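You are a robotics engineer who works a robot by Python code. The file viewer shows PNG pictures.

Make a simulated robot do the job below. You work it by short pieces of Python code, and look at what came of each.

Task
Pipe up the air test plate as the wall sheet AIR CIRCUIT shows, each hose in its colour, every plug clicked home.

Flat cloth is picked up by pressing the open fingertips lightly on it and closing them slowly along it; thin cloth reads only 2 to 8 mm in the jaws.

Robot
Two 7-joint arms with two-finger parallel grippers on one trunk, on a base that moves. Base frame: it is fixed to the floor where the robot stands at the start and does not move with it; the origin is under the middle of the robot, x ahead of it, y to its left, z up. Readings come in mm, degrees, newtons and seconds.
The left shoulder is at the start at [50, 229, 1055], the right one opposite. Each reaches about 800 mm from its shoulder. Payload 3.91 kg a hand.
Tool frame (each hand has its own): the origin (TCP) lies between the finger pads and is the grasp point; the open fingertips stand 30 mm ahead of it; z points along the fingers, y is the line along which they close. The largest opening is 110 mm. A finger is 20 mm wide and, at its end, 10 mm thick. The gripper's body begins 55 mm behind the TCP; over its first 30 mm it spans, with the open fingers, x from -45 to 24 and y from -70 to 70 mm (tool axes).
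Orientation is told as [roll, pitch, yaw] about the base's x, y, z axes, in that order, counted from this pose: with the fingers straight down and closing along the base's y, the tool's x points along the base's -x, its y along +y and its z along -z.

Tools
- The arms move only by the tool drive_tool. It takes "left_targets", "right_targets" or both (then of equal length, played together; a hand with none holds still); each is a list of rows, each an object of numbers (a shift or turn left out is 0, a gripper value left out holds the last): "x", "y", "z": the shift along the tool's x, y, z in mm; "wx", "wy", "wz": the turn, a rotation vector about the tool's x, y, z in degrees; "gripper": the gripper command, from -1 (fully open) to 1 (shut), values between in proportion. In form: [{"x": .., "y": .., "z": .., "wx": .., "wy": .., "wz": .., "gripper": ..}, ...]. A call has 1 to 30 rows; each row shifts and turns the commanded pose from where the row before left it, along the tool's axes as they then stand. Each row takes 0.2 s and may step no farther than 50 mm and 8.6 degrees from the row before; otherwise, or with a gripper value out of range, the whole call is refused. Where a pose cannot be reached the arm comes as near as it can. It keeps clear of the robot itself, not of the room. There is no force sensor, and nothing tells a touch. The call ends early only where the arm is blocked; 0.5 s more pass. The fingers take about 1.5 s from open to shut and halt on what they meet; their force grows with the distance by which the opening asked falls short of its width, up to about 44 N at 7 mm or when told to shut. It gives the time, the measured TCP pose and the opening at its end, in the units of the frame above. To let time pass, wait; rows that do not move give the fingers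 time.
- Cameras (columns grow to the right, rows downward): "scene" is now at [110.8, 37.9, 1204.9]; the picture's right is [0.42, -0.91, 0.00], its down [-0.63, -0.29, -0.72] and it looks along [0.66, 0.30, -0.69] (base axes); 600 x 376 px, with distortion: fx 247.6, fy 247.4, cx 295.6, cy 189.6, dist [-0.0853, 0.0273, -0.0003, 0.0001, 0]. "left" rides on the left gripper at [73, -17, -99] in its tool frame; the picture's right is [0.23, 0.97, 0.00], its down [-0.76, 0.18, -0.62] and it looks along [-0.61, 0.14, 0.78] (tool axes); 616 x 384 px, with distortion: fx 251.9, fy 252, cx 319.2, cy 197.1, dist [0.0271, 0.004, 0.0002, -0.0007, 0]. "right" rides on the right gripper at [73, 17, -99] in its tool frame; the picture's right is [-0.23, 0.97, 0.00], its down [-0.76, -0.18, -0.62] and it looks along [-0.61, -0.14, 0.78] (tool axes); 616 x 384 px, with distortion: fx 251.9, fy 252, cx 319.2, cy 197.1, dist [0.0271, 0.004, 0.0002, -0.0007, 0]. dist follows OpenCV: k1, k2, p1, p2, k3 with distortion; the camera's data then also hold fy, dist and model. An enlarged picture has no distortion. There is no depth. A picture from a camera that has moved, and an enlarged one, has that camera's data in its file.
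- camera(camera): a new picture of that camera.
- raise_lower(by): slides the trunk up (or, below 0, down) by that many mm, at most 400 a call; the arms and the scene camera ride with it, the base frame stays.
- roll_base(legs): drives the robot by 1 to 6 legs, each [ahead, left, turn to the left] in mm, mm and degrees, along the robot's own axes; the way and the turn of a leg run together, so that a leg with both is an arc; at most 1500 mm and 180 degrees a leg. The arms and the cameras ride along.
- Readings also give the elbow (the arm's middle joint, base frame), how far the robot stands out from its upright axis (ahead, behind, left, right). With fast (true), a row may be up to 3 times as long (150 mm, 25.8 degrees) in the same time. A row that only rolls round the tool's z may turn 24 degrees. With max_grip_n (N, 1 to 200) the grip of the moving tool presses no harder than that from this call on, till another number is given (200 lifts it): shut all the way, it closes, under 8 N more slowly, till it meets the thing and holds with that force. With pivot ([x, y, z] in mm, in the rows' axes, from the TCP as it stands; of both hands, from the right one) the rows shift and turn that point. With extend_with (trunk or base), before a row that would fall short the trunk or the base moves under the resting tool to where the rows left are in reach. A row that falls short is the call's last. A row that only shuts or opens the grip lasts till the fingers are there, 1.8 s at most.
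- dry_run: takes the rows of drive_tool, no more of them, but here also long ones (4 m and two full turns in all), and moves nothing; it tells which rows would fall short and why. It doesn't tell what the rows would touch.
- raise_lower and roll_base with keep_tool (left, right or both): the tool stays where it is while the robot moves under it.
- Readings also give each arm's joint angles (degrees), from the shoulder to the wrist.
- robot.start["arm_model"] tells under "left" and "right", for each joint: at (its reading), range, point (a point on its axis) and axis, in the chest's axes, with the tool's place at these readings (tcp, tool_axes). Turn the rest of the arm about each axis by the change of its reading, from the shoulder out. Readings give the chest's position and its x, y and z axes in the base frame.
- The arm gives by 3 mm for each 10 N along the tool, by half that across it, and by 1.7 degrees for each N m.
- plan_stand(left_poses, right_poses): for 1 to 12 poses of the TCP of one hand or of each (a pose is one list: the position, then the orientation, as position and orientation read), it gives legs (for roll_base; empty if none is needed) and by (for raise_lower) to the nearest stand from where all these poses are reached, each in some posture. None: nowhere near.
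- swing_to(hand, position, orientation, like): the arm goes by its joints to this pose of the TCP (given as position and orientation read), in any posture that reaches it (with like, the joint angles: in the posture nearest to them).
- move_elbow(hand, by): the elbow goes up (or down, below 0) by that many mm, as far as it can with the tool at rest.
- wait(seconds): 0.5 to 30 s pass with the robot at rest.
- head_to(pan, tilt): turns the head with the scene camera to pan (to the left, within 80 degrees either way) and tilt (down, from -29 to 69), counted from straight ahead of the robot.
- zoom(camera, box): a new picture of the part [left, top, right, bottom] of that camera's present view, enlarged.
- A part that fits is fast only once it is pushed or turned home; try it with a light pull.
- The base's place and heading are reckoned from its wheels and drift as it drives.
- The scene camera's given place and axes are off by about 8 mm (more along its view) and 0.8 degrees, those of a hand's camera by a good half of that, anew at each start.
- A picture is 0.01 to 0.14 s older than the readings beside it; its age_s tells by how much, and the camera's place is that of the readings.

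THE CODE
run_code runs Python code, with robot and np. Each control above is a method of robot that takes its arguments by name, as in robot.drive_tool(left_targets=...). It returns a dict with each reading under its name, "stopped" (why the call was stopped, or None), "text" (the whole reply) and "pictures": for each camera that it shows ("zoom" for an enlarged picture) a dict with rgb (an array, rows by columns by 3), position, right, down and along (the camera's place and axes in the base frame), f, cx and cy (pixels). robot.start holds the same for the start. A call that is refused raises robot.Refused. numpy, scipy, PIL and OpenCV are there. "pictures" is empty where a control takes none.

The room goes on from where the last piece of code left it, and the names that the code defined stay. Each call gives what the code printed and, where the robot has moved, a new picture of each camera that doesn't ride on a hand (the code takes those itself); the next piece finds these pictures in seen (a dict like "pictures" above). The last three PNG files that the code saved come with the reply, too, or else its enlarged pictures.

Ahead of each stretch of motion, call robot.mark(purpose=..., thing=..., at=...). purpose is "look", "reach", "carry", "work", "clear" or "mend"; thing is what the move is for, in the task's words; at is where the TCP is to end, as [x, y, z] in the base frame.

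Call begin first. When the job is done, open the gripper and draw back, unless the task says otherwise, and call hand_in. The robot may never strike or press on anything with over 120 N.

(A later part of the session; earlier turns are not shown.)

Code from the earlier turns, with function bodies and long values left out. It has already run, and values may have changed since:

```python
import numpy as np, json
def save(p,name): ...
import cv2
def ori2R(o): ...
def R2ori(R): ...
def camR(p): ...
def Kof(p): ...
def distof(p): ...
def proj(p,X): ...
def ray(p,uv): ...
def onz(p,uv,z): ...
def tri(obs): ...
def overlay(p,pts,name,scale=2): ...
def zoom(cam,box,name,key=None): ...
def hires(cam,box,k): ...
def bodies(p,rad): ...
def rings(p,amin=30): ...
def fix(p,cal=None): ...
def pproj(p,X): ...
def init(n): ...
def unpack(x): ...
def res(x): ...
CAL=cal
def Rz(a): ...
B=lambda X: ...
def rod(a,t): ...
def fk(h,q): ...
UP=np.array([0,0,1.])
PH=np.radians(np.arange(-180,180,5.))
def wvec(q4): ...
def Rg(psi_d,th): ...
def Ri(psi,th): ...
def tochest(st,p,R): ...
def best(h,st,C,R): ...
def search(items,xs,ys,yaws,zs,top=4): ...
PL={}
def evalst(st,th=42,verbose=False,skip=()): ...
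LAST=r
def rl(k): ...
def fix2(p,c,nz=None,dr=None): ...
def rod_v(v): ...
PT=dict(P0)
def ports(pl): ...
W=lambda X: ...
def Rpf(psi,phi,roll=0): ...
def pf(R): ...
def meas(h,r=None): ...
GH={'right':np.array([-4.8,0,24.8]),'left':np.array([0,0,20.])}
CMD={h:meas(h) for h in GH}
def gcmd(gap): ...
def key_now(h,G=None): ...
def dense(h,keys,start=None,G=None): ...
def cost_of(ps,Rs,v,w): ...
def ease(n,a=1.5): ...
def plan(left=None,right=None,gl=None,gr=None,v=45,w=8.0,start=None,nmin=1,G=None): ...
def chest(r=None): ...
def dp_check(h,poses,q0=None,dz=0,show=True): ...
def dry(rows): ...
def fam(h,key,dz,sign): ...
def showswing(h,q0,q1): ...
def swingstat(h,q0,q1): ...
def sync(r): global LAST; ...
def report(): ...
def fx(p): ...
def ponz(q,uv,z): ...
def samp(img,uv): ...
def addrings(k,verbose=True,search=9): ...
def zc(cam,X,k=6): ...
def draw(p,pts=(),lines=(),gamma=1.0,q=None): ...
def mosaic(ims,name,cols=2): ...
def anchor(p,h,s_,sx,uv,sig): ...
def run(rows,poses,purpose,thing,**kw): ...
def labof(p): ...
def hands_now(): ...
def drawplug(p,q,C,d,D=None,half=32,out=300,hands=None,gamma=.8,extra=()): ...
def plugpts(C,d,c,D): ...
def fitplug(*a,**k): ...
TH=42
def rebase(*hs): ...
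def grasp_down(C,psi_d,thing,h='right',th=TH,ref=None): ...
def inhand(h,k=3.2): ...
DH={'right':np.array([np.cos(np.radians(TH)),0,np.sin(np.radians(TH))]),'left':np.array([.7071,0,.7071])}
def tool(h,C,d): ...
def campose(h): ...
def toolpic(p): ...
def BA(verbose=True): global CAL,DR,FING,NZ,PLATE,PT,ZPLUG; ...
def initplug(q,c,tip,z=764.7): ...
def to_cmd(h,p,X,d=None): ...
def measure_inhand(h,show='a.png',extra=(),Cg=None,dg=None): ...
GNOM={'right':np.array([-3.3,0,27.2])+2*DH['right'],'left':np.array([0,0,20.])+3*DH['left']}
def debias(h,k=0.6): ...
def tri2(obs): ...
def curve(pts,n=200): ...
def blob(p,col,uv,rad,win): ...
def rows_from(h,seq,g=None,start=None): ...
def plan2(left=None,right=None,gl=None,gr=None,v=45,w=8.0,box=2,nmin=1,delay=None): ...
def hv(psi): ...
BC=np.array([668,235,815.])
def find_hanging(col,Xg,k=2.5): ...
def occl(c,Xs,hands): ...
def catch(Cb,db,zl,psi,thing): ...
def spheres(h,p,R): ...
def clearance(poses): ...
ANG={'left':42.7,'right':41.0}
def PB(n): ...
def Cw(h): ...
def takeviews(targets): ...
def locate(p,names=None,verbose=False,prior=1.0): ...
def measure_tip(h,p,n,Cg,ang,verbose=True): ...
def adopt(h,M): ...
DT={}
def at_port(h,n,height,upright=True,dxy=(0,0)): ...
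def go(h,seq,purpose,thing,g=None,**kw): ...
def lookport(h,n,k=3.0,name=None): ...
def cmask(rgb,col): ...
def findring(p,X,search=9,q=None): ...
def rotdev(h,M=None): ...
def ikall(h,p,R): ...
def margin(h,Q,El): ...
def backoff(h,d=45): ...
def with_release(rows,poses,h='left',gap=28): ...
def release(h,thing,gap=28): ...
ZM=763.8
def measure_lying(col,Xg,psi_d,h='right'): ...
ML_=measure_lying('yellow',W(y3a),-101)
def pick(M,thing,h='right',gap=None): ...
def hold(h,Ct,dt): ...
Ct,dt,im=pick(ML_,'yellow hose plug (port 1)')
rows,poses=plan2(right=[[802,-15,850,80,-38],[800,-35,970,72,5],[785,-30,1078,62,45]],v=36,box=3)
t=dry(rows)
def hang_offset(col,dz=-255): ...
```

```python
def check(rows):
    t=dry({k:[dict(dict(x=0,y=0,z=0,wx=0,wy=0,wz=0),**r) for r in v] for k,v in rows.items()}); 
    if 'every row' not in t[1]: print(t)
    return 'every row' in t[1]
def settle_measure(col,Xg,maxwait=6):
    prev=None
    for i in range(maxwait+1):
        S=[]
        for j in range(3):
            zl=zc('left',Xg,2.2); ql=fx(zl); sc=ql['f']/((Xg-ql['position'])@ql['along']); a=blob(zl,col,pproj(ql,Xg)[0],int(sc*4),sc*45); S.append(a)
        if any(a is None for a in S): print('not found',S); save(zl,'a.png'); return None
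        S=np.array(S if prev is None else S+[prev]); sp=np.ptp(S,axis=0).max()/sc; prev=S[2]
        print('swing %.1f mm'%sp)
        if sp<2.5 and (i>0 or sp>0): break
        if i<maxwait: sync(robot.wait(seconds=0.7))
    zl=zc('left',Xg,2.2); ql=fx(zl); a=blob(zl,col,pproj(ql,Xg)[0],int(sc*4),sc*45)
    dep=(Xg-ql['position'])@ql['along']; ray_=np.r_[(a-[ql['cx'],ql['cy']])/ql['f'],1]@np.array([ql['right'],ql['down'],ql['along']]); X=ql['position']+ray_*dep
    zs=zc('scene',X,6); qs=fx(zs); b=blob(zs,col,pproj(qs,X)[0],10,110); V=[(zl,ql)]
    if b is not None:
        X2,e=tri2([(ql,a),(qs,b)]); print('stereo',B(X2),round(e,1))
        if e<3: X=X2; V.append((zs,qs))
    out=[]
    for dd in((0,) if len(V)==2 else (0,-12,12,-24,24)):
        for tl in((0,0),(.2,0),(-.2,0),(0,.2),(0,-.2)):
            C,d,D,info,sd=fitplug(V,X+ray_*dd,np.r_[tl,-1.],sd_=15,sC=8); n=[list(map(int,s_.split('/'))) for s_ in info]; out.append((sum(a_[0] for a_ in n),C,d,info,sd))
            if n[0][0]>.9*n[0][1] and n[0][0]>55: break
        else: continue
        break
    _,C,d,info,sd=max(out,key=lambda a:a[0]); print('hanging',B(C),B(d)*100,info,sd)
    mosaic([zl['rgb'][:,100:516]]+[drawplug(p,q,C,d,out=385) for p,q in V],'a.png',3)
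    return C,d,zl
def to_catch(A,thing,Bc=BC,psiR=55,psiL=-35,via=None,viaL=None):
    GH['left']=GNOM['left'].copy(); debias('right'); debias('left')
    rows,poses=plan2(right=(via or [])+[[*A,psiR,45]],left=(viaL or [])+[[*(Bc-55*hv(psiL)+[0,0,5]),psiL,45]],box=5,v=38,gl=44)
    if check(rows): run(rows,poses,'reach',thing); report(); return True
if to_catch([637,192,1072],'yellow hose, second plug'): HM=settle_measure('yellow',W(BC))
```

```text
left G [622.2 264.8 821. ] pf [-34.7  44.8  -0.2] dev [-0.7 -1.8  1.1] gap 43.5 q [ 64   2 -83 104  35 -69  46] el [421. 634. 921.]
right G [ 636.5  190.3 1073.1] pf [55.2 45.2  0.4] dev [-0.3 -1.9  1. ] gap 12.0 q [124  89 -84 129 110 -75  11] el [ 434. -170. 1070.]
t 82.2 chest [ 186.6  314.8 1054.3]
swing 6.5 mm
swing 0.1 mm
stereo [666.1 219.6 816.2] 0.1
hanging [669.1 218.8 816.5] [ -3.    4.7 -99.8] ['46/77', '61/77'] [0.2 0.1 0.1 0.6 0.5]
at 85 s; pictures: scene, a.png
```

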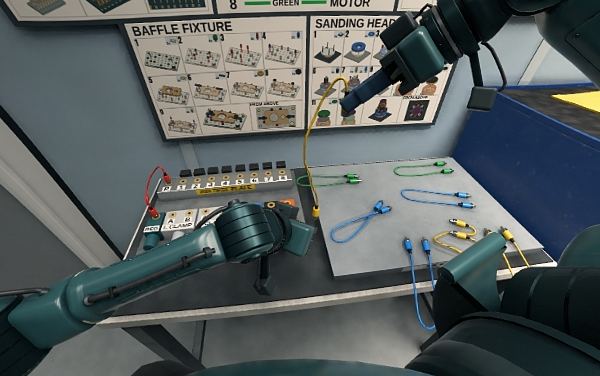

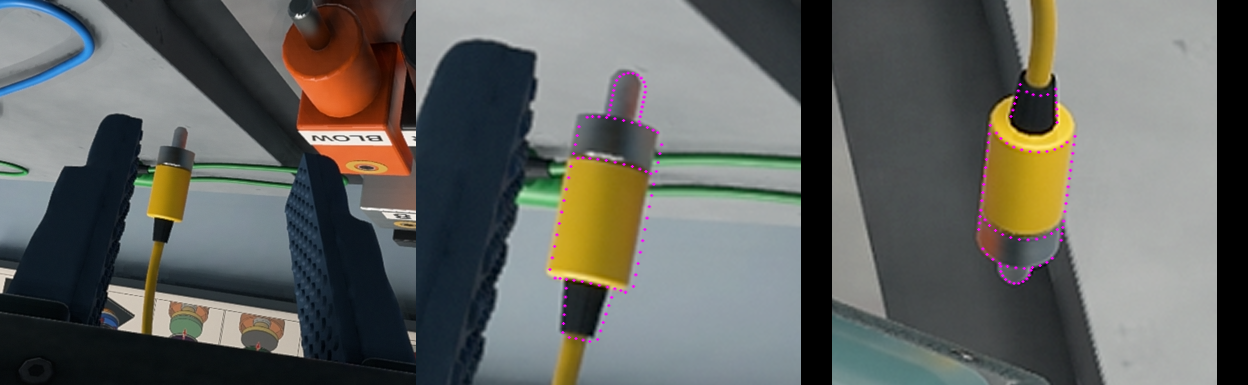

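```python
def do_catch(HM,thing,psi=-35):
    debias('left'); catch(*HM,psi,thing)
    CtL,dtL,imL=measure_inhand('left'); hold('left',CtL,dtL)
    CtR,dtR,imR=measure_inhand('right',Cg=GH['right'].copy(),dg=DT['right'])
    mosaic([imL,imR],'a.png')
do_catch(HM,'yellow hose, second plug')
```

```text
catch at [669.9 219.2 816.9] tilt -2.7
left G [669.6 218.4 816.8] pf [-34.5  42.1  -0.4] dev [-0.2 -0.7 -0.1] gap 12.4 q [ 66 -10 -82  85  40 -66  40] el [439. 573. 936.]
right G [ 637.2  191.3 1072. ] pf [55.2 45.2  0.4] dev [ 0.4 -1.  -0.1] gap 12.0 q [124  89 -84 129 110 -75  11] el [ 437. -171. 1070.]
t 87.2 chest [ 186.7  314.8 1054.3]
left in hand [ 1.9 -0.1 23.8] along 1.1 up -1.4 angle 40.6 side 0.1 ['52/54'] [0.7 0.2 0.3 1.5 0.5]
right in hand [-0.3  0.1 29.3] along -0.2 up 0.5 angle 39.4 side 0.1 ['38/43'] [0.4 0.8 0.4 0.4 1.6]
at 87 s; pictures: scene, a.png
```

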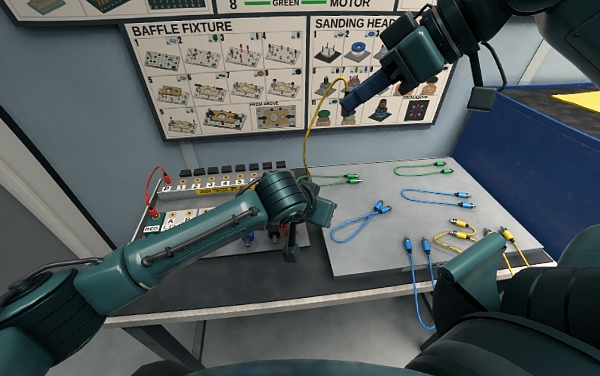

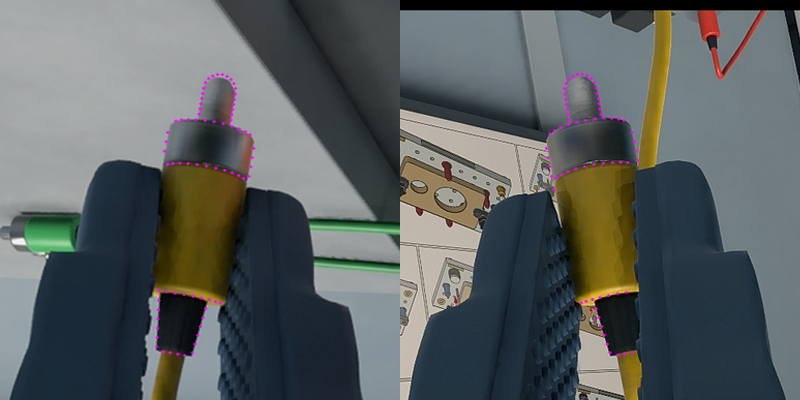

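```python
_sph=spheres
def spheres(h,p,R):
    c_,r_=_sph(h,p,R); c,Rc=chest(); o=ikall(h,(p-c)@Rc,Rc.T@R)
    if o is None: return c_,r_
    E=o[1][:72]@Rc.T+c; out=(PH>0); zt={'left':945,'right':1030}[h]; e=E[np.argmin(np.abs(E[:,2]-zt)+1e4*~out)]; w=p-190*R[:,2]
    return np.r_[c_,[w+(e-w)*t for t in(.2,.4,.6,.8,1)]],np.r_[r_,[42,42,45,50,55]]
def PB(n): return B(PT[n])
def carry_plan(vn,fn,psiR=66,psiL=-15,Lend=None,viaL=None,viaR=None,v=42):
    V_,F_=PB(vn),PB(fn); pl,pr=90-ANG['left'],90-ANG['right']; debias('left');debias('right')
    L=(viaL if viaL is not None else [[645,310,850,-30,44],[680,F_[1]-35,852,psiL,pl]])+[Lend or [*(F_+[0,0,39]),psiL,pl]]
    R_=(viaR if viaR is not None else [[705,235,1035,57,46],[825,V_[1]-95,905,psiR,pr]])+[[*(V_+[0,0,39]),psiR,pr]]
    rows,poses=plan2(left=L,right=R_,v=v,box=3); print(clearance(poses),check(rows)); return rows,poses
rows,poses=carry_plan('v1','f2',68,-20)
```

```text
hand clearance 43 (row 14), plug distance max 250 True
at 87 s; pictures: scene
```

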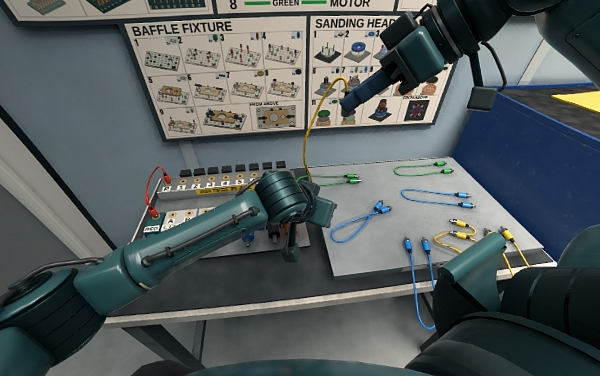

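```python
run(rows,poses,'carry','yellow hose to port 1 and L CLAMP B'); report()
MR=lookport('right','v1',k=2.0); ML=lookport('left','f2',k=2.0)
mosaic([MR['im'],ML['im'],zc('scene',W([800,540,850]),2.5)['rgb'][:,80:500]],'a.png',3)
```

```text
left G [739.  513.4 818.9] pf [-20.   49.4   0.1] dev [-0.1 -1.8 -2.1] gap 12.4 q [ 65  28 -73  94  46 -51  29] el [353. 756. 936.]
right G [868.4 554.2 820. ] pf [67.5 48.   0.4] dev [ 0.5 -1.2 -1.1] gap 12.0 q [ 82  12 -91  45 105 -37 -25] el [ 611.  174. 1008.]
t 90.6 chest [ 187.3  314.3 1054.1]
right ['v0', 'v1', 'v2'] slip [ 0.1  0.  -0.2] ang 40.8 ['39/42'] | collar-port [-0.1 -2.  20.5] | tool-cmd [ 0.2 -1.5 -1.7] read-cmd [ 0.5 -1.2 -1.1] gap 12.0
left ['f0', 'v0', 'f1', 'v1', 'f2', 'v2', 'f3', 'f4', 'v4', 'v5', 'v6', 'v7'] slip [-0.  -0.1  0.2] ang 40.0 ['50/55'] | collar-port [-0.2 -0.1 19.6] | tool-cmd [-0.2  0.  -2.3] read-cmd [-0.1 -1.8 -2.1] gap 12.4
at 91 s; pictures: scene, a.png
```

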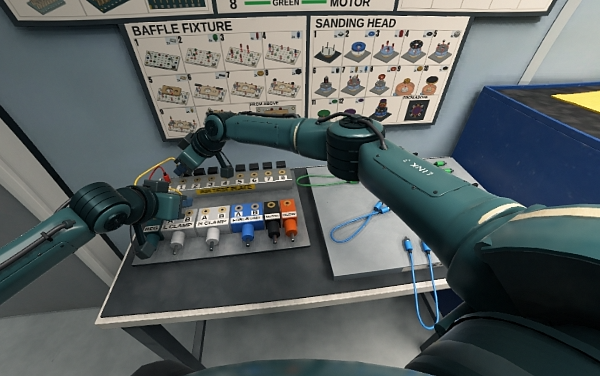

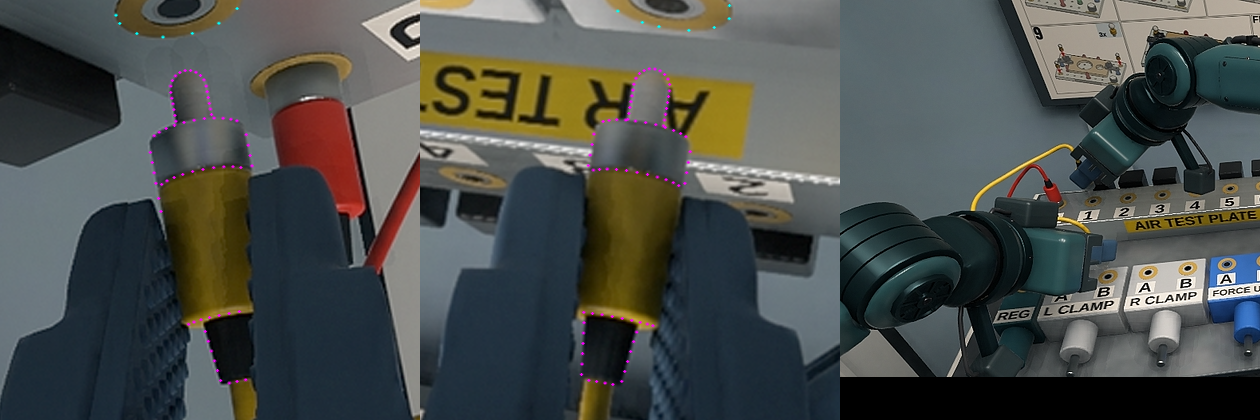

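```python
def hdir(h): return hv(key_now(h)[3])[:2]
def both(seqs,purpose,thing,**kw):
    n=max(len(s_) for s_ in seqs.values()); seqs={h:s_+[s_[-1]]*(n-len(s_)) for h,s_ in seqs.items()}
    return run({h+'_targets':rows_from(h,s_) for h,s_ in seqs.items()},seqs,purpose,thing,**kw)
def bright(p): return (255*(p['rgb']/255.)**.55).astype(np.uint8)
def enter(T,Ms,thing):
    seqs={}
    for h,n in T.items():
        adopt(h,Ms[h]); h0=Ms[h]['collar'][2]; zs_=[h0-3]+[z for z in(14,10,7,4) if z<h0-5]; seqs[h]=[at_port(h,n,z,dxy=-0.9*hdir(h)) for z in zs_]
    both(seqs,'work',thing); out={h:lookport(h,n,k=2.2) for h,n in T.items()}
    mosaic([bright(zc(h,PT[n]+UP*3,6))[60:330,130:490] for h,n in T.items()],'a.png'); return out
T={'right':'v1','left':'f2'}
Ms=enter(T,{'right':MR,'left':ML},'yellow plugs into port 1 and L CLAMP B')
```

```text
right ['v0', 'v1', 'v2'] slip [ 0.3  0.1 -0.8] ang 38.7 ['37/43'] | collar-port [-0.6 -0.8  8.2] | tool-cmd [0.5 1.3 4. ] read-cmd [0.2 1.1 4. ] gap 12.0
left ['f1', 'v1', 'f2', 'f3', 'f4', 'v4', 'v5', 'v6', 'v7'] slip [ 0.  0. -0.] ang 39.7 ['46/53'] | collar-port [-1.5  0.5  6.4] | tool-cmd [-0.8  0.1  2.3] read-cmd [-0.5 -1.   2.7] gap 12.4
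at 92 s; pictures: scene, a.png
```

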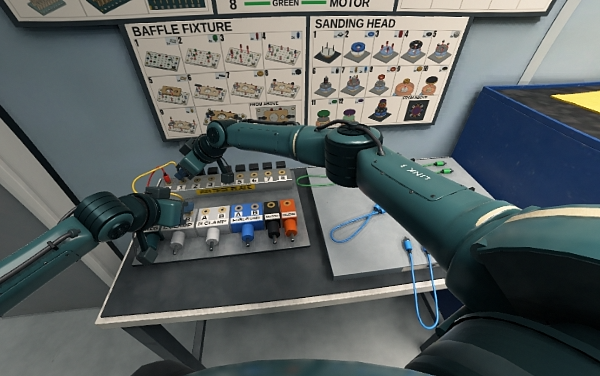

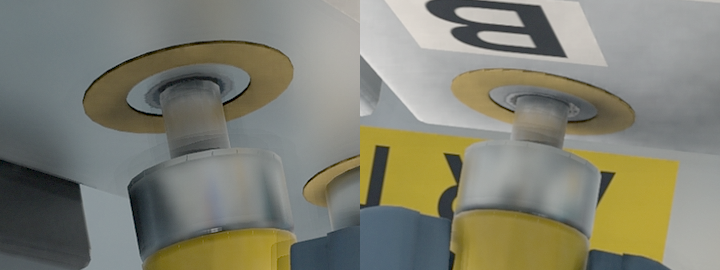

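```python
hh=hdir('right')
go('right',[at_port('right','v1',z,dxy=-e*hh) for z,e in((6.5,1.6),(6,2.4),(3.5,2.4))],'work','yellow plug into port 1')
Ms['right']=lookport('right','v1',k=2.2)
mosaic([bright(zc('right',PT['v1']+UP*3,6))[60:330,130:490]],'a.png',1)
```

```text
right ['v0', 'v1', 'v2'] slip [ 0.3  0.2 -0.8] ang 38.9 ['35/41'] | collar-port [-0.6 -1.   7.7] | tool-cmd [1.  2.3 3.9] read-cmd [1.7 2.7 3.8] gap 12.0
at 93 s; pictures: scene, a.png
```

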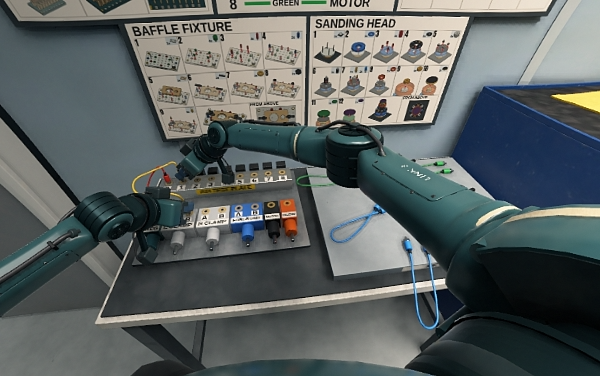

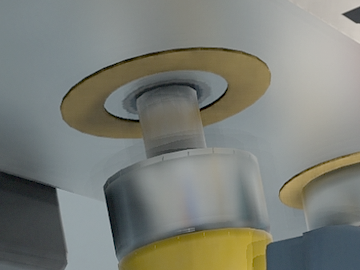

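```python
print(rotdev('right',Ms['right']))
go('right',[at_port('right','v1',z,dxy=-e*hh) for z,e in((2.5,1.8),(0.5,1.4))],'work','yellow plug into port 1')
Ms['right']=lookport('right','v1',k=2.2); print(rotdev('right',Ms['right']))
mosaic([bright(zc('right',PT['v1']+UP*3,6))[60:330,130:490],Ms['right']['im']],'a.png')
```

```text
(array([-0.1, -0.2,  0. ]), array([-0.2, -0.2, -0. ]))
right ['v0', 'v1', 'v2'] slip [ 0.2  0.1 -0.7] ang 38.8 ['36/43'] | collar-port [-0.6 -0.8  6. ] | tool-cmd [0.5 1.3 5. ] read-cmd [0.4 1.  4.8] gap 12.0
(array([-0.1, -0.6, -0.1]), array([-0.1, -0.5, -0.1]))
at 94 s; pictures: scene, a.png
```

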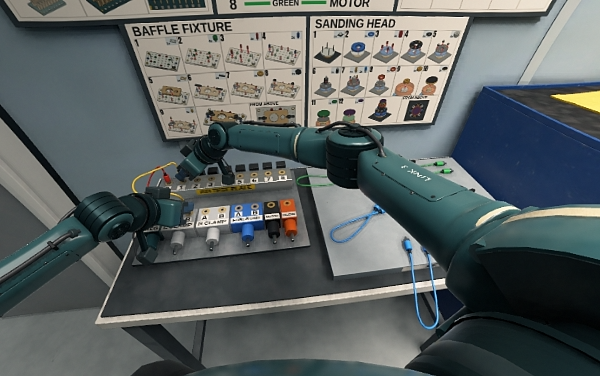

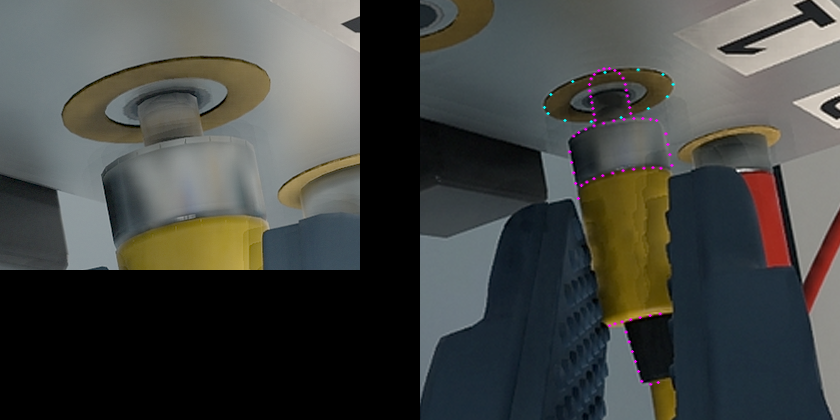

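```python
def press(T,Ms,thing,deep=-10):
    seqs={}
    for h,n in T.items():
        pos=B(Ms[h]['collar'])[:2]; z0=(CMD[h][0]+CMD[h][1]@GH[h]-PT[n])[2]-17; zs_=np.linspace(z0,deep,max(3,int(np.ceil((z0-deep)/3.2))+1))[1:]
        ex=1.5 if h=='left' else 0.6
        seqs[h]=[at_port(h,n,z,dxy=pos+hdir(h)*ex*min(1,(7-z)/15)) for z in zs_]
    both(seqs,'work',thing); return {h:lookport(h,n,k=2.2) for h,n in T.items()}
def pull(T,Ms,thing,up=3.5):
    seqs={}
    for h,n in T.items():
        pos=np.clip(B(Ms[h]['collar'])[:2],-1.2,1.2); seqs[h]=[at_port(h,n,z,dxy=pos) for z in(-3,up+(1 if h=='right' else 0))]
    both(seqs,'work','light pull on '+thing); return {h:lookport(h,n,k=2.2) for h,n in T.items()}
def press_pull(T,Ms,thing,deep=-10):
    Ms=press(T,Ms,thing,deep); ims=[Ms[h]['im'] for h in T]
    if all(Ms[h]['collar'][2]<1.3 for h in T):
        Ms=pull(T,Ms,thing); ims=[Ms[h]['im'] for h in T]
        print('HOLDS' if all(Ms[h]['collar'][2]<1.3 for h in T) else 'CAME OUT',[rotdev(h,Ms[h]) for h in T])
    else: print('NOT SEATED',[rotdev(h,Ms[h]) for h in T])
    mosaic(ims,'a.png'); return Ms
Ms=press_pull(T,Ms,'yellow plugs in port 1 and L CLAMP B')
```

```text
right ['v0', 'v1', 'v2'] slip [ 0.1  0.1 -0.4] ang 38.9 ['42/45'] | collar-port [-0.5 -0.9  0.4] | tool-cmd [-0.  -0.2  9.8] read-cmd [ 1.2  0.1 10.7] gap 12.0
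left ['v0', 'f1', 'f2', 'f3', 'f4', 'v5', 'v6'] slip [ 0.6  0.  -0.6] ang 37.9 ['40/55'] | collar-port [-2.5  0.9 -0. ] | tool-cmd [-1.5  0.5  9.8] read-cmd [-1.2 -1.6  9.9] gap 12.4
right ['v1', 'v2'] slip [-0.2 -0.   0.2] ang 40.9 ['41/44'] | collar-port [-0.2 -0.7  0.1] | tool-cmd [ 0.4  0.  -4.3] read-cmd [ 0.4  0.1 -4.7] gap 12.0
left ['v0', 'f1', 'f2', 'f3', 'f4', 'v5', 'v6', 'v7'] slip [ 0.5  0.  -0.6] ang 38.4 ['39/56'] | collar-port [-2.2  0.9  0.1] | tool-cmd [ 0.3 -0.3 -3.4] read-cmd [ 1.7 -1.2 -2.6] gap 12.4
HOLDS [(array([-0.1,  0.3,  0.1]), array([-0.1,  0.3,  0. ])), (array([ 0.4,  0.2, -0.1]), array([ 0.4,  0.1, -0. ]))]
at 96 s; pictures: scene, a.png
```

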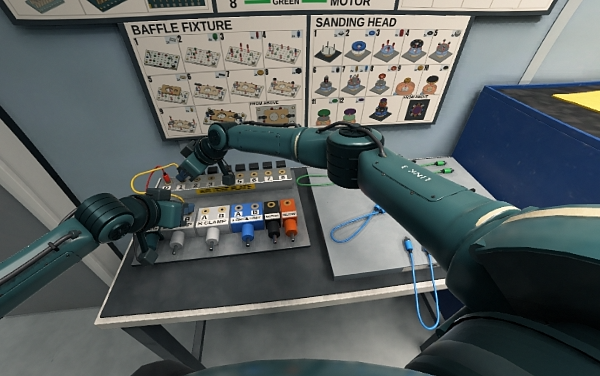

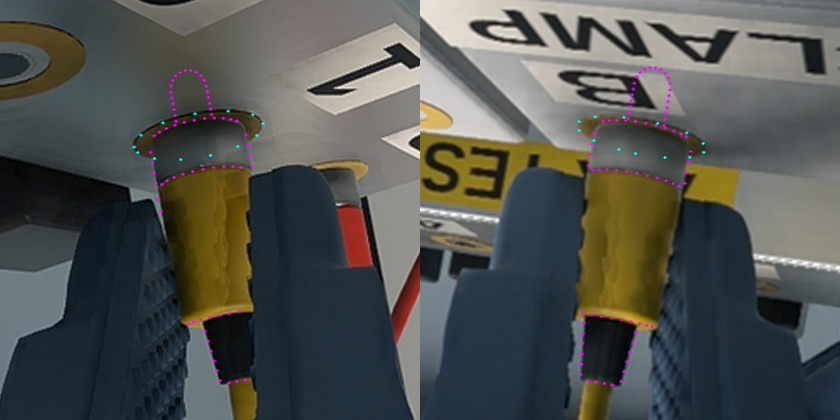

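```python
def release_both(T,thing,gap=28):
    seqs={h:[(CMD[h][0]-UP*3,CMD[h][1])] for h in T}
    rows={h+'_targets':rows_from(h,s_)+[{'gripper':gcmd(gap)}] for h,s_ in seqs.items()}
    run(rows,{h:s_*2 for h,s_ in seqs.items()},'clear',thing)
    for h in T: GH[h]=GNOM[h].copy()
def leave(right,left,thing,gr=32):
    rows,poses=plan2(right=right,left=left,gr=(gr,.3) if right else None,gl=(44,.6) if left else None,box=2); print(clearance(poses))
    if check(rows): run(rows,poses,'reach',thing); report(); debias('right'); debias('left'); return True
b2b=PL['b2b'][0]+[4,9,0]; print(b2b)
release_both(T,'yellow plugs')
if leave([backoff('right'),[790,320,905,68,25],[740,0,900,68,-25],[*(b2b+[0,0,55]),68,-42]],[backoff('left'),[615,470,870,-25,45]],'blue hose plug (port 2)'):
    ML_=measure_lying('blue',W(b2b),-112); mosaic([ML_['p']['rgb'][:,100:500],ML_['im'],zc('scene',W([800,560,830]),3.5)['rgb'][:,100:520]],'a.png',3)
```

```text
[ 712.8 -207.2  763.5]
hand clearance 53 (row 0), plug distance max 686
left G [616.1 470.3 871.5] pf [-25.1  45.    0.1] dev [1.1 0.3 1.5] gap 44.5 q [ 67  35 -72 122  48 -68  40] el [331. 783. 959.]
right G [ 715.6 -208.6  818.5] pf [ 68.  -42.1  -0.2] dev [ 2.7 -1.3 -0. ] gap 31.7 q [ 108   78 -126   77   66 -100  -49] el [ 489. -136. 1069.]
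t 100.7 chest [ 186.6  316.1 1057.3]
plug [ 716.7 -204.9  764.8] dir -110.5 rise 0.5 ['71/74'] [0.1 0.2 0.8 0.7 1.4] pic-cmd [1.2 0.4 0.5]
at 101 s; pictures: scene, a.png
```

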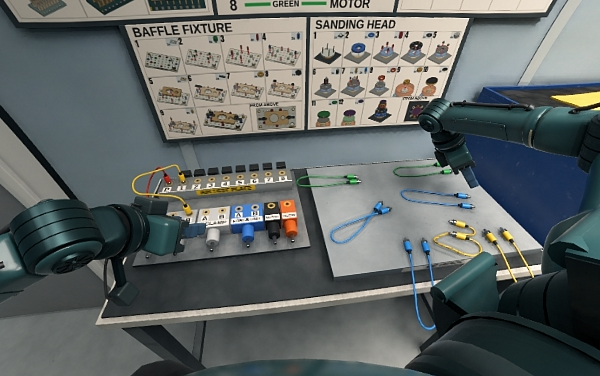

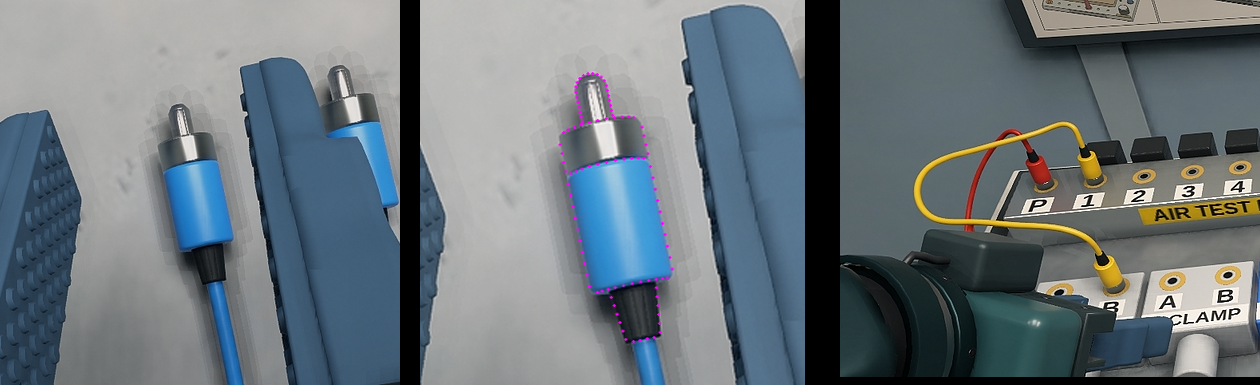

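```python
Ct,dt,im=pick(ML_,'blue hose plug (port 2)'); hold('right',Ct,dt)
mosaic([im],'a.png',1)
debias('right'); k=key_now('right')
rows,poses=plan2(right=[[720,-190,860,68,-36],[722,-160,980,64,5],[690,-150,1078,58,45],[655,20,1080,56,45],[637,192,1072,55,45]],v=36,box=3); print(check(rows),len(poses['right']))
```

```text
pick at [ 715.6 -205.   764.1] 69.5
left G [616.2 470.5 871.3] pf [-25.1  45.    0.1] dev [0.6 0.2 0.3] gap 44.5 q [ 67  35 -72 122  49 -68  40] el [329. 786. 954.]
right G [ 716.6 -204.6  766.9] pf [ 69.4 -42.1  -0.1] dev [1.1 0.4 2.8] gap 12.0 q [  98   76 -124   75   67  -93  -46] el [ 501. -134. 1054.]
t 102.5 chest [ 186.1  315.2 1053.3]
right in hand [-4.6  0.2 28.9] along -0.3 up -2.1 angle 42.6 side 0.1 ['38/41'] [0.1 0.3 0.8 0.7 1.4]
True 26
at 103 s; pictures: scene, a.png
```

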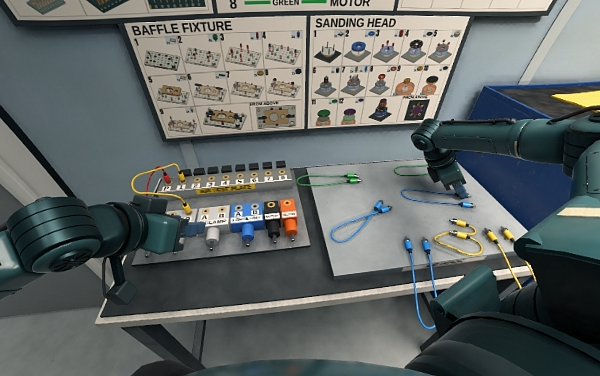

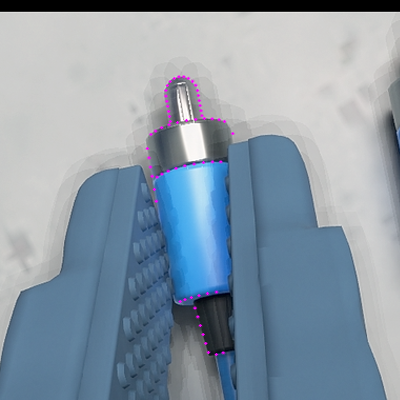

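```python
def to_catch(A,thing,Bc=BC,psiR=55,psiL=-35,via=None,viaL=None,go_=True,v=38):
    GH['left']=GNOM['left'].copy(); debias('right',.3); debias('left',.3)
    R_=(via or [])+[[*A,psiR,45]]; n=int(cost_of(*dense('right',R_),v,8)[-1])
    rows,poses=plan2(right=R_,left=(viaL or [])+[[*(Bc-55*hv(psiL)+[0,0,5]),psiL,45]],box=5,v=v,gl=44,delay={'left':max(0,n-9)})
    poses={h:poses[h] for h in('left','right')}; print(clearance(poses))
    if check(rows):
        if go_: run(rows,poses,'carry',thing); report()
        return True
if to_catch([637,195,1072],'blue hose',via=[[720,-195,860,68,-36],[718,-180,980,64,5],[695,-165,1085,58,45],[655,20,1085,56,45]]): HM=settle_measure('blue',W(BC))
```

```text
hand clearance 157 (row 27), plug distance max 689
(28, 'right hand would fall short: row 13 (row 13: joint 6 at its end (1 is at the shoulder); short by 21.0 mm and 7.0 degrees; another posture of the arm reaches the last pose; with extend_with the robot looks for a place from which the rows are in reach)')
at 103 s; pictures: scene
```

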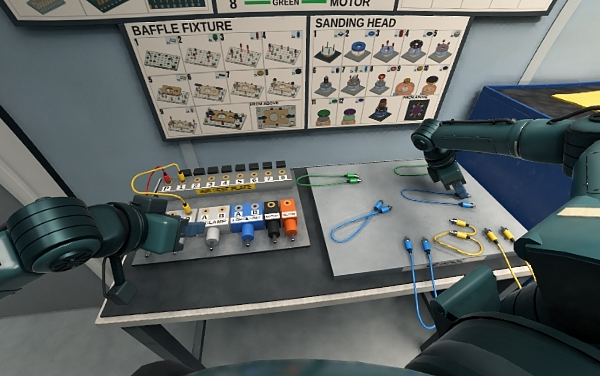

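```python
if to_catch([637,195,1072],'blue hose',via=[[720,-190,860,68,-32],[718,-160,975,62,15],[690,-140,1082,56,50],[655,20,1085,55,46]]): HM=settle_measure('blue',W(BC))
```

```text
hand clearance 157 (row 26), plug distance max 688
left G [622.2 266.4 820.8] pf [-34.9  44.9  -0.2] dev [-0.7 -0.1  0.9] gap 44.5 q [ 64   2 -83 104  35 -68  46] el [422. 637. 922.]
right G [ 634.5  196.2 1071.8] pf [55.  45.2 -0. ] dev [-2.5  1.2 -0.3] gap 12.0 q [132  89 -92 130 109 -75  12] el [ 434. -165. 1069.]
t 108.3 chest [ 186.1  315.2 1053.8]
swing 16.6 mm
swing 3.8 mm
swing 1.1 mm
stereo [643.1 238.4 819. ] 0.6
hanging [646.9 238.7 818.8] [ -8.   -5.8 -99.5] ['74/77', '44/58'] [0.2 0.1 0.1 1.  0.3]
at 113 s; pictures: scene, a.png
```

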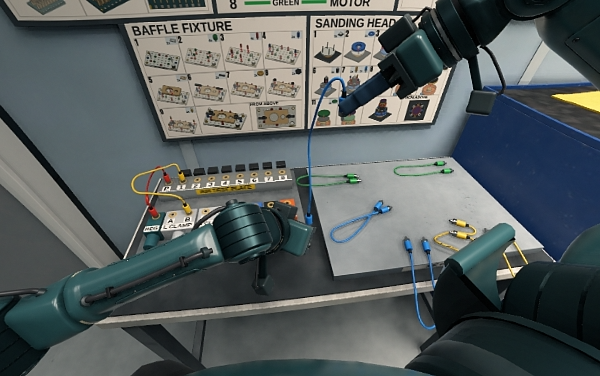

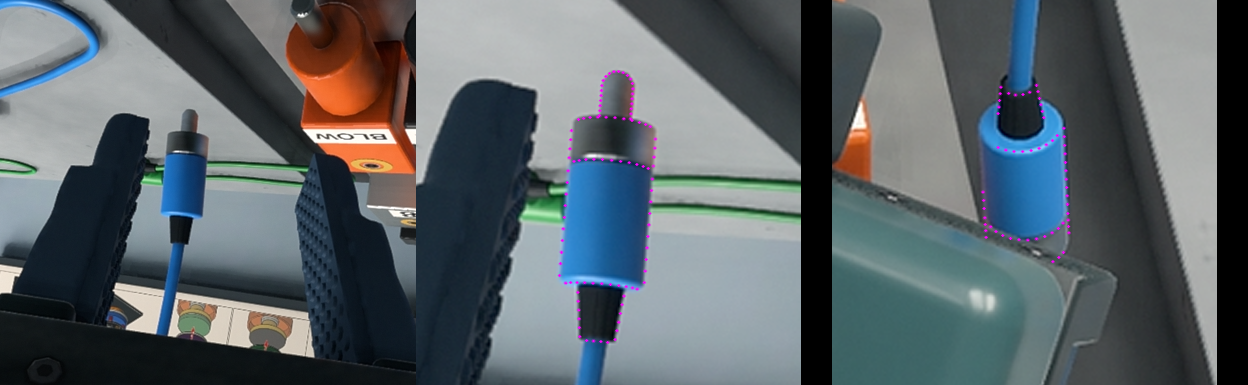

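```python
do_catch(HM,'blue hose, second plug')
rows,poses=carry_plan('v2','f3',68,-20)
```

```text
catch at [647.1 237.3 819.1] tilt -1.8
left G [647.6 236.6 818.6] pf [-34.9  43.2  -0.2] dev [ 0.5 -0.7 -0.5] gap 12.4 q [ 65  -5 -82  94  38 -68  43] el [434. 599. 929.]
right G [ 634.7  195.6 1071.8] pf [55.  45.2  0.1] dev [-2.3  0.6 -0.3] gap 12.0 q [132  89 -92 130 109 -75  12] el [ 434. -165. 1069.]
t 114.5 chest [ 186.1  315.2 1053.8]
left in hand [ 2.7 -0.1 20.6] along -0.6 up 1.5 angle 42.7 side -0.2 ['49/53'] [0.8 0.2 0.3 1.5 0.5]
right in hand [-4.2  0.3 28. ] along -0.3 up 0.9 angle 41.0 side 0.2 ['32/38'] [0.5 1.  0.5 0.4 1.8]
hand clearance 39 (row 13), plug distance max 247 True
at 115 s; pictures: scene, a.png
```

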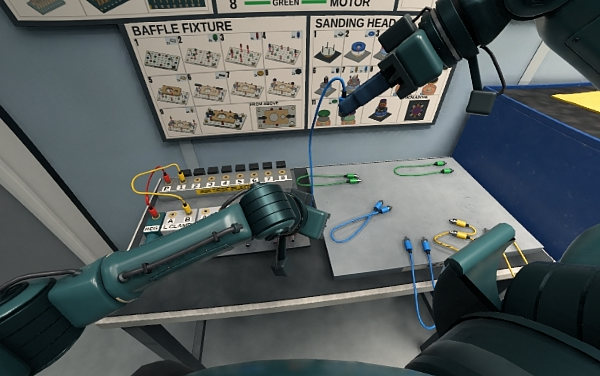

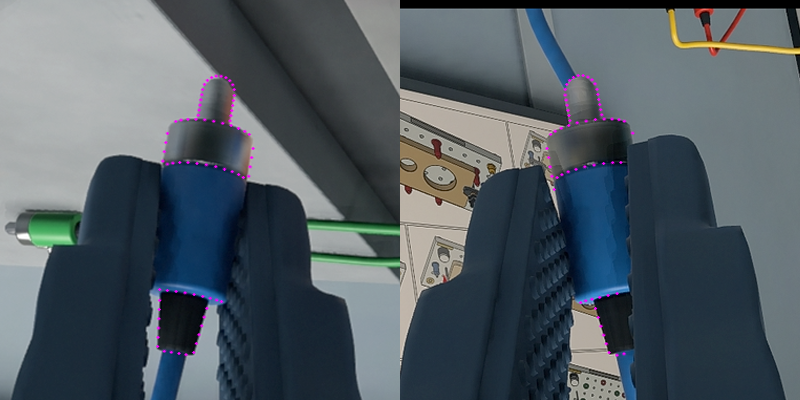

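```python
ANG['right']=41.5; GH['right']=np.array([-4.4,0,28.4]); DT['right']=np.array([np.cos(np.radians(41.5)),0,np.sin(np.radians(41.5))])
rows,poses=carry_plan('v2','f3',68,-20)
def arrive(T,thing):
    run(rows,poses,'carry',thing); report()
    Ms={h:lookport(h,n,k=2.0) for h,n in T.items()}
    mosaic([Ms[h]['im'] for h in T]+[zc('scene',np.mean([PT[n] for n in T.values()],0)+UP*60,2.5)['rgb'][:,80:500]],'a.png',3); return Ms
T={'right':'v2','left':'f3'}
Ms=arrive(T,'blue hose to port 2 and R CLAMP A')
```

```text
hand clearance 38 (row 13), plug distance max 247 True
left G [738.6 475.5 822.8] pf [-20.3  47.3  -0. ] dev [-0.6  0.3  1.8] gap 12.4 q [ 65  22 -74  93  44 -55  32] el [373. 732. 943.]
right G [869.2 515.1 820.4] pf [68.  48.5 -0.2] dev [ 1.2 -0.2 -0.6] gap 12.0 q [  85   20 -100   55  112  -31  -26] el [ 620.  134. 1026.]
t 117.9 chest [ 185.9  313.5 1058.2]
right ['v0', 'v1', 'v2', 'v3'] slip [ 0.2  0.2 -0.2] ang 40.4 ['35/38'] | collar-port [ 0.3 -0.8 21.4] | tool-cmd [ 0.6 -0.1 -0.6] read-cmd [ 1.2 -0.2 -0.6] gap 12.0
left ['f1', 'v1', 'f2', 'f3', 'v3', 'f4', 'f5', 'v5', 'v6', 'v7', 'v8'] slip [ 0.2 -0.2 -0.1] ang 42.1 ['48/55'] | collar-port [-2.2  1.2 21.7] | tool-cmd [-1.8  1.3 -0.3] read-cmd [-0.6  0.3  1.8] gap 12.4
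at 118 s; pictures: scene, a.png
```

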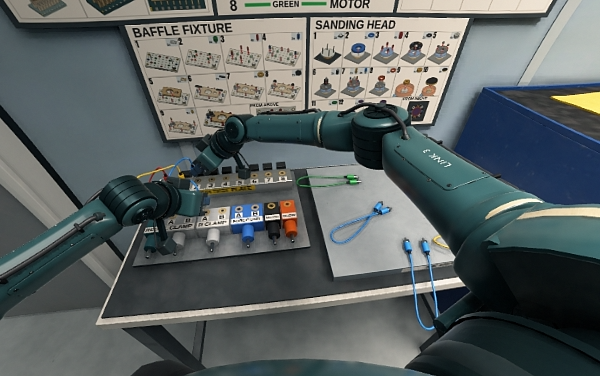

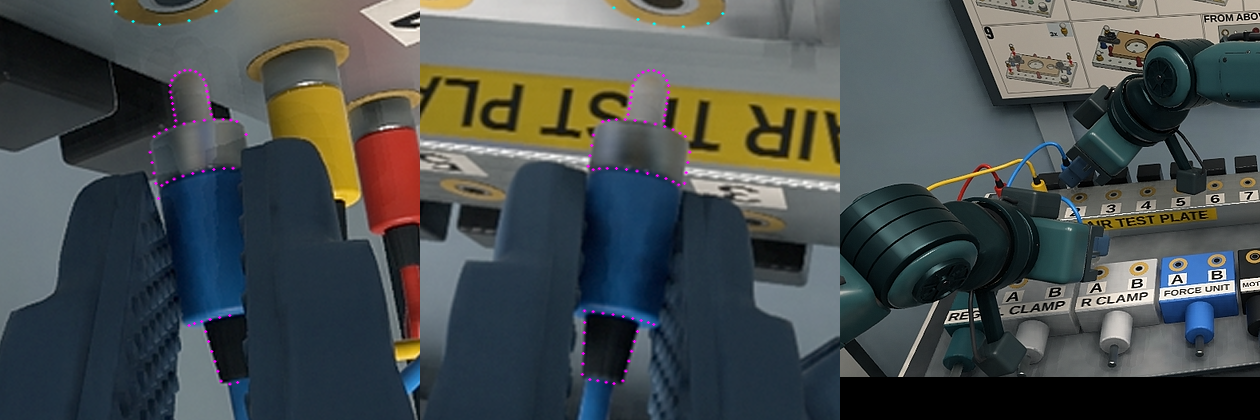

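```python
def enter(T,Ms,thing):
    seqs={}
    for h,n in T.items():
        adopt(h,Ms[h]); h0=Ms[h]['collar'][2]; prof=[(14,1.0),(10,1.0),(7,1.3),(4.5,1.6),(2.5,1.4)] if h=='right' else [(14,.8),(10,.8),(7,.9),(5,1.1),(3.5,1.0)]
        seqs[h]=[at_port(h,n,z,dxy=-e*hdir(h)) for z,e in [(h0-3,prof[0][1])]+[a for a in prof if a[0]<h0-5]]
    both(seqs,'work',thing); out={h:lookport(h,n,k=2.2) for h,n in T.items()}; print([rotdev(h,out[h]) for h in T])
    mosaic([bright(zc(h,PT[n]+UP*3,6))[60:330,130:490] for h,n in T.items()],'a.png'); return out
Ms=enter(T,Ms,'blue plugs into port 2 and R CLAMP A')
```

```text
right ['v0', 'v1', 'v2', 'v3'] slip [-0.1 -0.  -0. ] ang 40.3 ['27/32'] | collar-port [-0.8 -1.9  7.1] | tool-cmd [-0.4 -0.8  4.4] read-cmd [ 0.2 -1.   4.8] gap 12.0
left ['f2', 'f3', 'f4', 'f5', 'v5', 'v6', 'v7', 'v8'] slip [ 0.   0.  -0.2] ang 41.8 ['43/52'] | collar-port [-2.   0.7  6.9] | tool-cmd [-0.8  0.1  3.3] read-cmd [-0.3 -1.8  2.6] gap 12.4
[(array([-0.1, -0.3,  0.1]), array([-0. , -0.4,  0.1])), (array([-0.1,  0. ,  0.1]), array([-0.2,  0.1,  0.1]))]
at 120 s; pictures: scene, a.png
```

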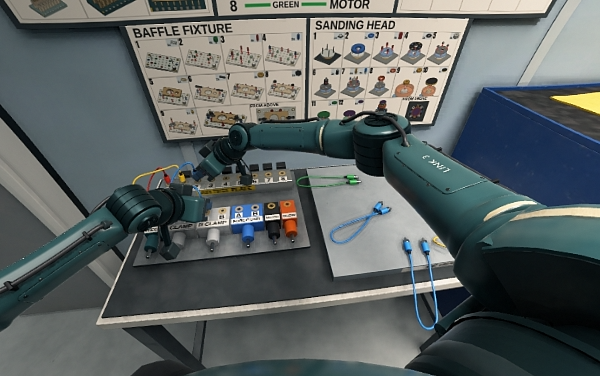

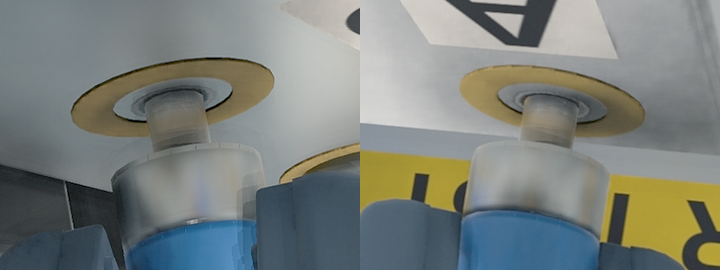

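```python
Ms=press_pull(T,Ms,'blue plugs in port 2 and R CLAMP A')
```

```text
right ['v2', 'v3'] slip [-0.   0.1 -0. ] ang 40.3 ['28/40'] | collar-port [-0.9 -1.8  0.4] | tool-cmd [-0.5 -1.   9.9] read-cmd [ 0.2 -1.8 10. ] gap 12.0
left ['f2', 'f3', 'f4', 'f5', 'v5', 'v6', 'v7'] slip [ 0.5 -0.  -0.6] ang 40.3 ['41/54'] | collar-port [-2.8  0.9  0.2] | tool-cmd [-1.2  0.3 10.1] read-cmd [-1.1 -0.2 10.7] gap 12.4
right ['v0', 'v2', 'v3'] slip [-0.3 -0.   0.3] ang 40.9 ['36/40'] | collar-port [-0.4 -1.   0.4] | tool-cmd [ 0.6 -0.3 -4.1] read-cmd [ 0.7 -1.1 -3.8] gap 12.0
left ['f2', 'f3', 'f4', 'f5', 'v6', 'v7'] slip [ 0.  -0.  -0.2] ang 41.3 ['40/52'] | collar-port [-1.8  0.7  0.3] | tool-cmd [ 0.1 -0.3 -3.2] read-cmd [ 0.7 -0.9 -3.7] gap 12.4
HOLDS [(array([-0.2,  0.2,  0.2]), array([-0.2,  0.2,  0.3])), (array([ 0.3,  0.6, -0.3]), array([ 0.3,  0.5, -0.3]))]
at 122 s; pictures: scene, a.png
```

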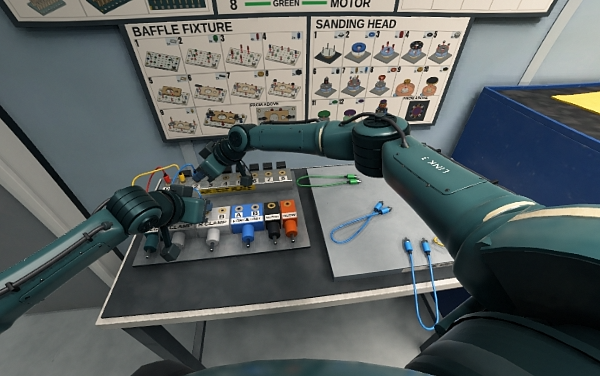

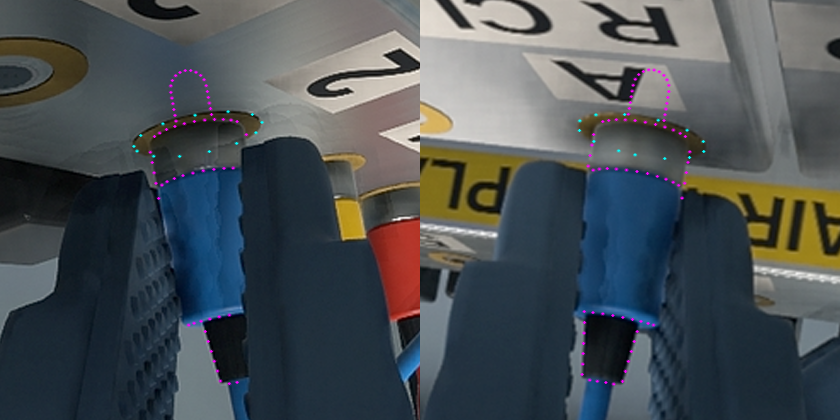

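```python
def scene_pose(p):
    """scene camera pose refined on the port rings of a picture taken now"""
    pp=zc('scene',W([800,400,782]),3); q,o,nz=locate(pp); return fix2(p,CAL['scene'],nz)
zs=robot.zoom(camera='scene',box=[325,185,425,248])['pictures']['zoom']; zs['cam']='scene'; qs=scene_pose(zs)
print([(c,uv,B(ponz(qs,uv,764)[0])) for c,uv,a in bodies(zs,9)])
# top view of the mat
def topview(p,q,x0,x1,y0,y1,s=4,z=764):
    gy,gx=np.meshgrid(np.arange(y1,y0,-1/s),np.arange(x1,x0,-1/s)); uv=pproj(q,W(np.c_[gx.ravel(),gy.ravel(),np.full(gx.size,z)])).astype(np.float32)
    return cv2.remap(p['rgb'],uv[:,0].reshape(gx.shape),uv[:,1].reshape(gx.shape),cv2.INTER_CUBIC)
mosaic([zs['rgb'],topview(zs,qs,670,770,-10,130)],'a.png')
```

```text
[('blue', array([316.4, 123.6]), array([714.9,  40.7, 764. ])), ('blue', array([354.2, 150. ]), array([697.3,  30.8, 764. ])), ('blue', array([493.7, 356.8]), array([587.6,  23. , 764. ])), ('blue', array([590.9, 359.2]), array([581.3, -12.6, 764. ]))]
at 122 s; pictures: a.png
```

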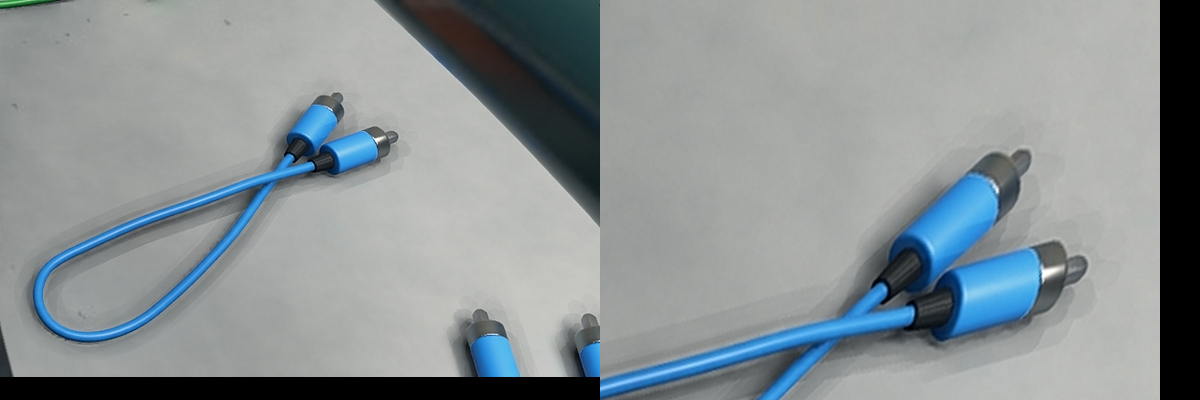

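```python
OCC={'v0','f0','v1','f2','v2','f3'}
P2=np.array([697.3,30.8,764]); P1=np.array([714.9,40.7,764]); pre=P2+hv(-73)*26+[0,0,50]
release_both(T,'blue plugs')
if leave([backoff('right'),[780,300,900,80,20],[715,90,880,100,-30],[*pre,107,-42]],[backoff('left'),[612,470,870,-25,45]],'blue hose plug (port 3)',gr=20):
    p=zc('right',W(P2),2.6); mosaic([p['rgb'],zc('scene',W([800,540,830]),3.5)['rgb']],'a.png')
```

```text
hand clearance 48 (row 0), plug distance max 477
left G [612.8 467.  871.4] pf [-24.5  44.9   0. ] dev [ 0.8 -3.1  1.5] gap 44.3 q [ 66  35 -72 123  48 -69  41] el [333. 783. 955.]
right G [706.6   3.7 813.5] pf [107.2 -41.7   0.1] dev [ 1.7 -2.3 -0.4] gap 20.0 q [ 110   68 -129  115   61 -100  -40] el [ 530. -100. 1090.]
t 126.2 chest [ 186.1  315.  1055.8]
at 126 s; pictures: scene, a.png
```

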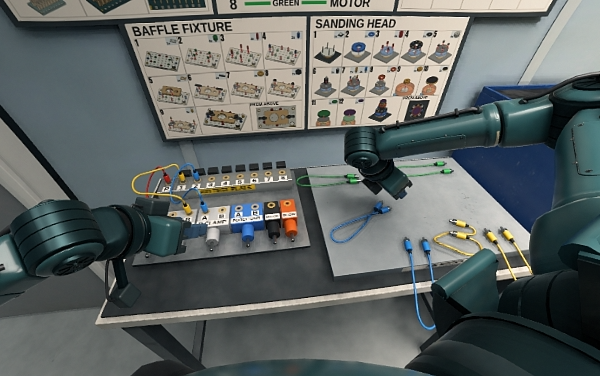

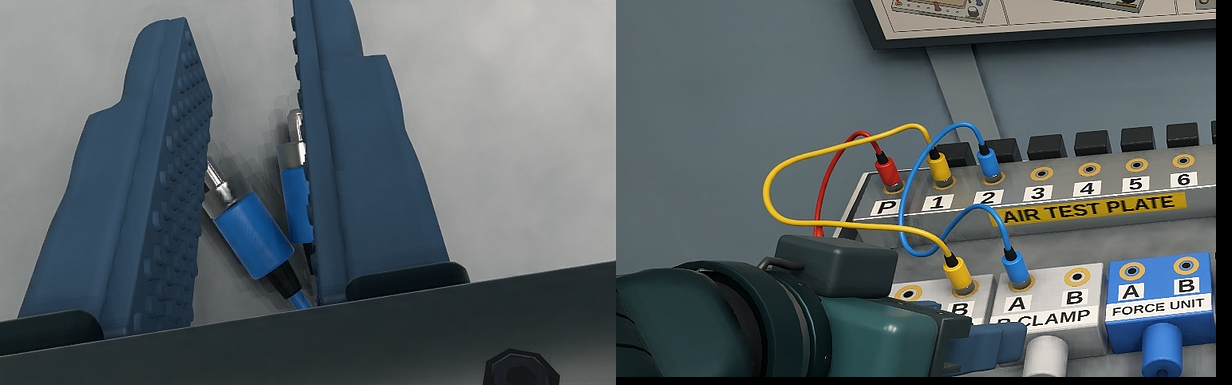

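```python
zs=zc('scene',W(P2),6); qs=scene_pose(zs); q=fx(p); HN=[(*toolpic(p),LAST['right_finger_gap'])]; FP={}; ims=[]
for n,c_,dr in(('P1',P1,-48),('P2',P2,-73)):
    for V in([(zs,qs)],[(p,q),(zs,qs)]):
        C,d,D,info,sd=fitplug(V,W(c_),W(hv(dr)),prior=lambda C,d:[d[2]/.05,(C[2]-ZM)/1.],hands=HN); FP[n]=(C,d)
        print(n,B(C),np.degrees(np.arctan2(B(d)[1],B(d)[0])).round(1),d[2].round(2),info)
    ims+=[drawplug(a,b,C,d,hands=HN,out=300) for a,b in V]
print(B(toolpic(p)[0]-CMD['right'][0]))
mosaic(ims,'a.png',4)
```

```text
P1 [711.9  44.4 763.5] -48.2 0.05 ['51/60']
P1 [716.6  39.5 760.8] -42.2 -0.16 ['16/20', '26/56']
P2 [696.4  34.5 763.6] -74.5 0.0 ['70/77']
P2 [695.8  34.9 764.2] -74.3 0.0 ['17/19', '70/77']
[ 1.3 -0.1 -0.8]
at 126 s; pictures: a.png
```

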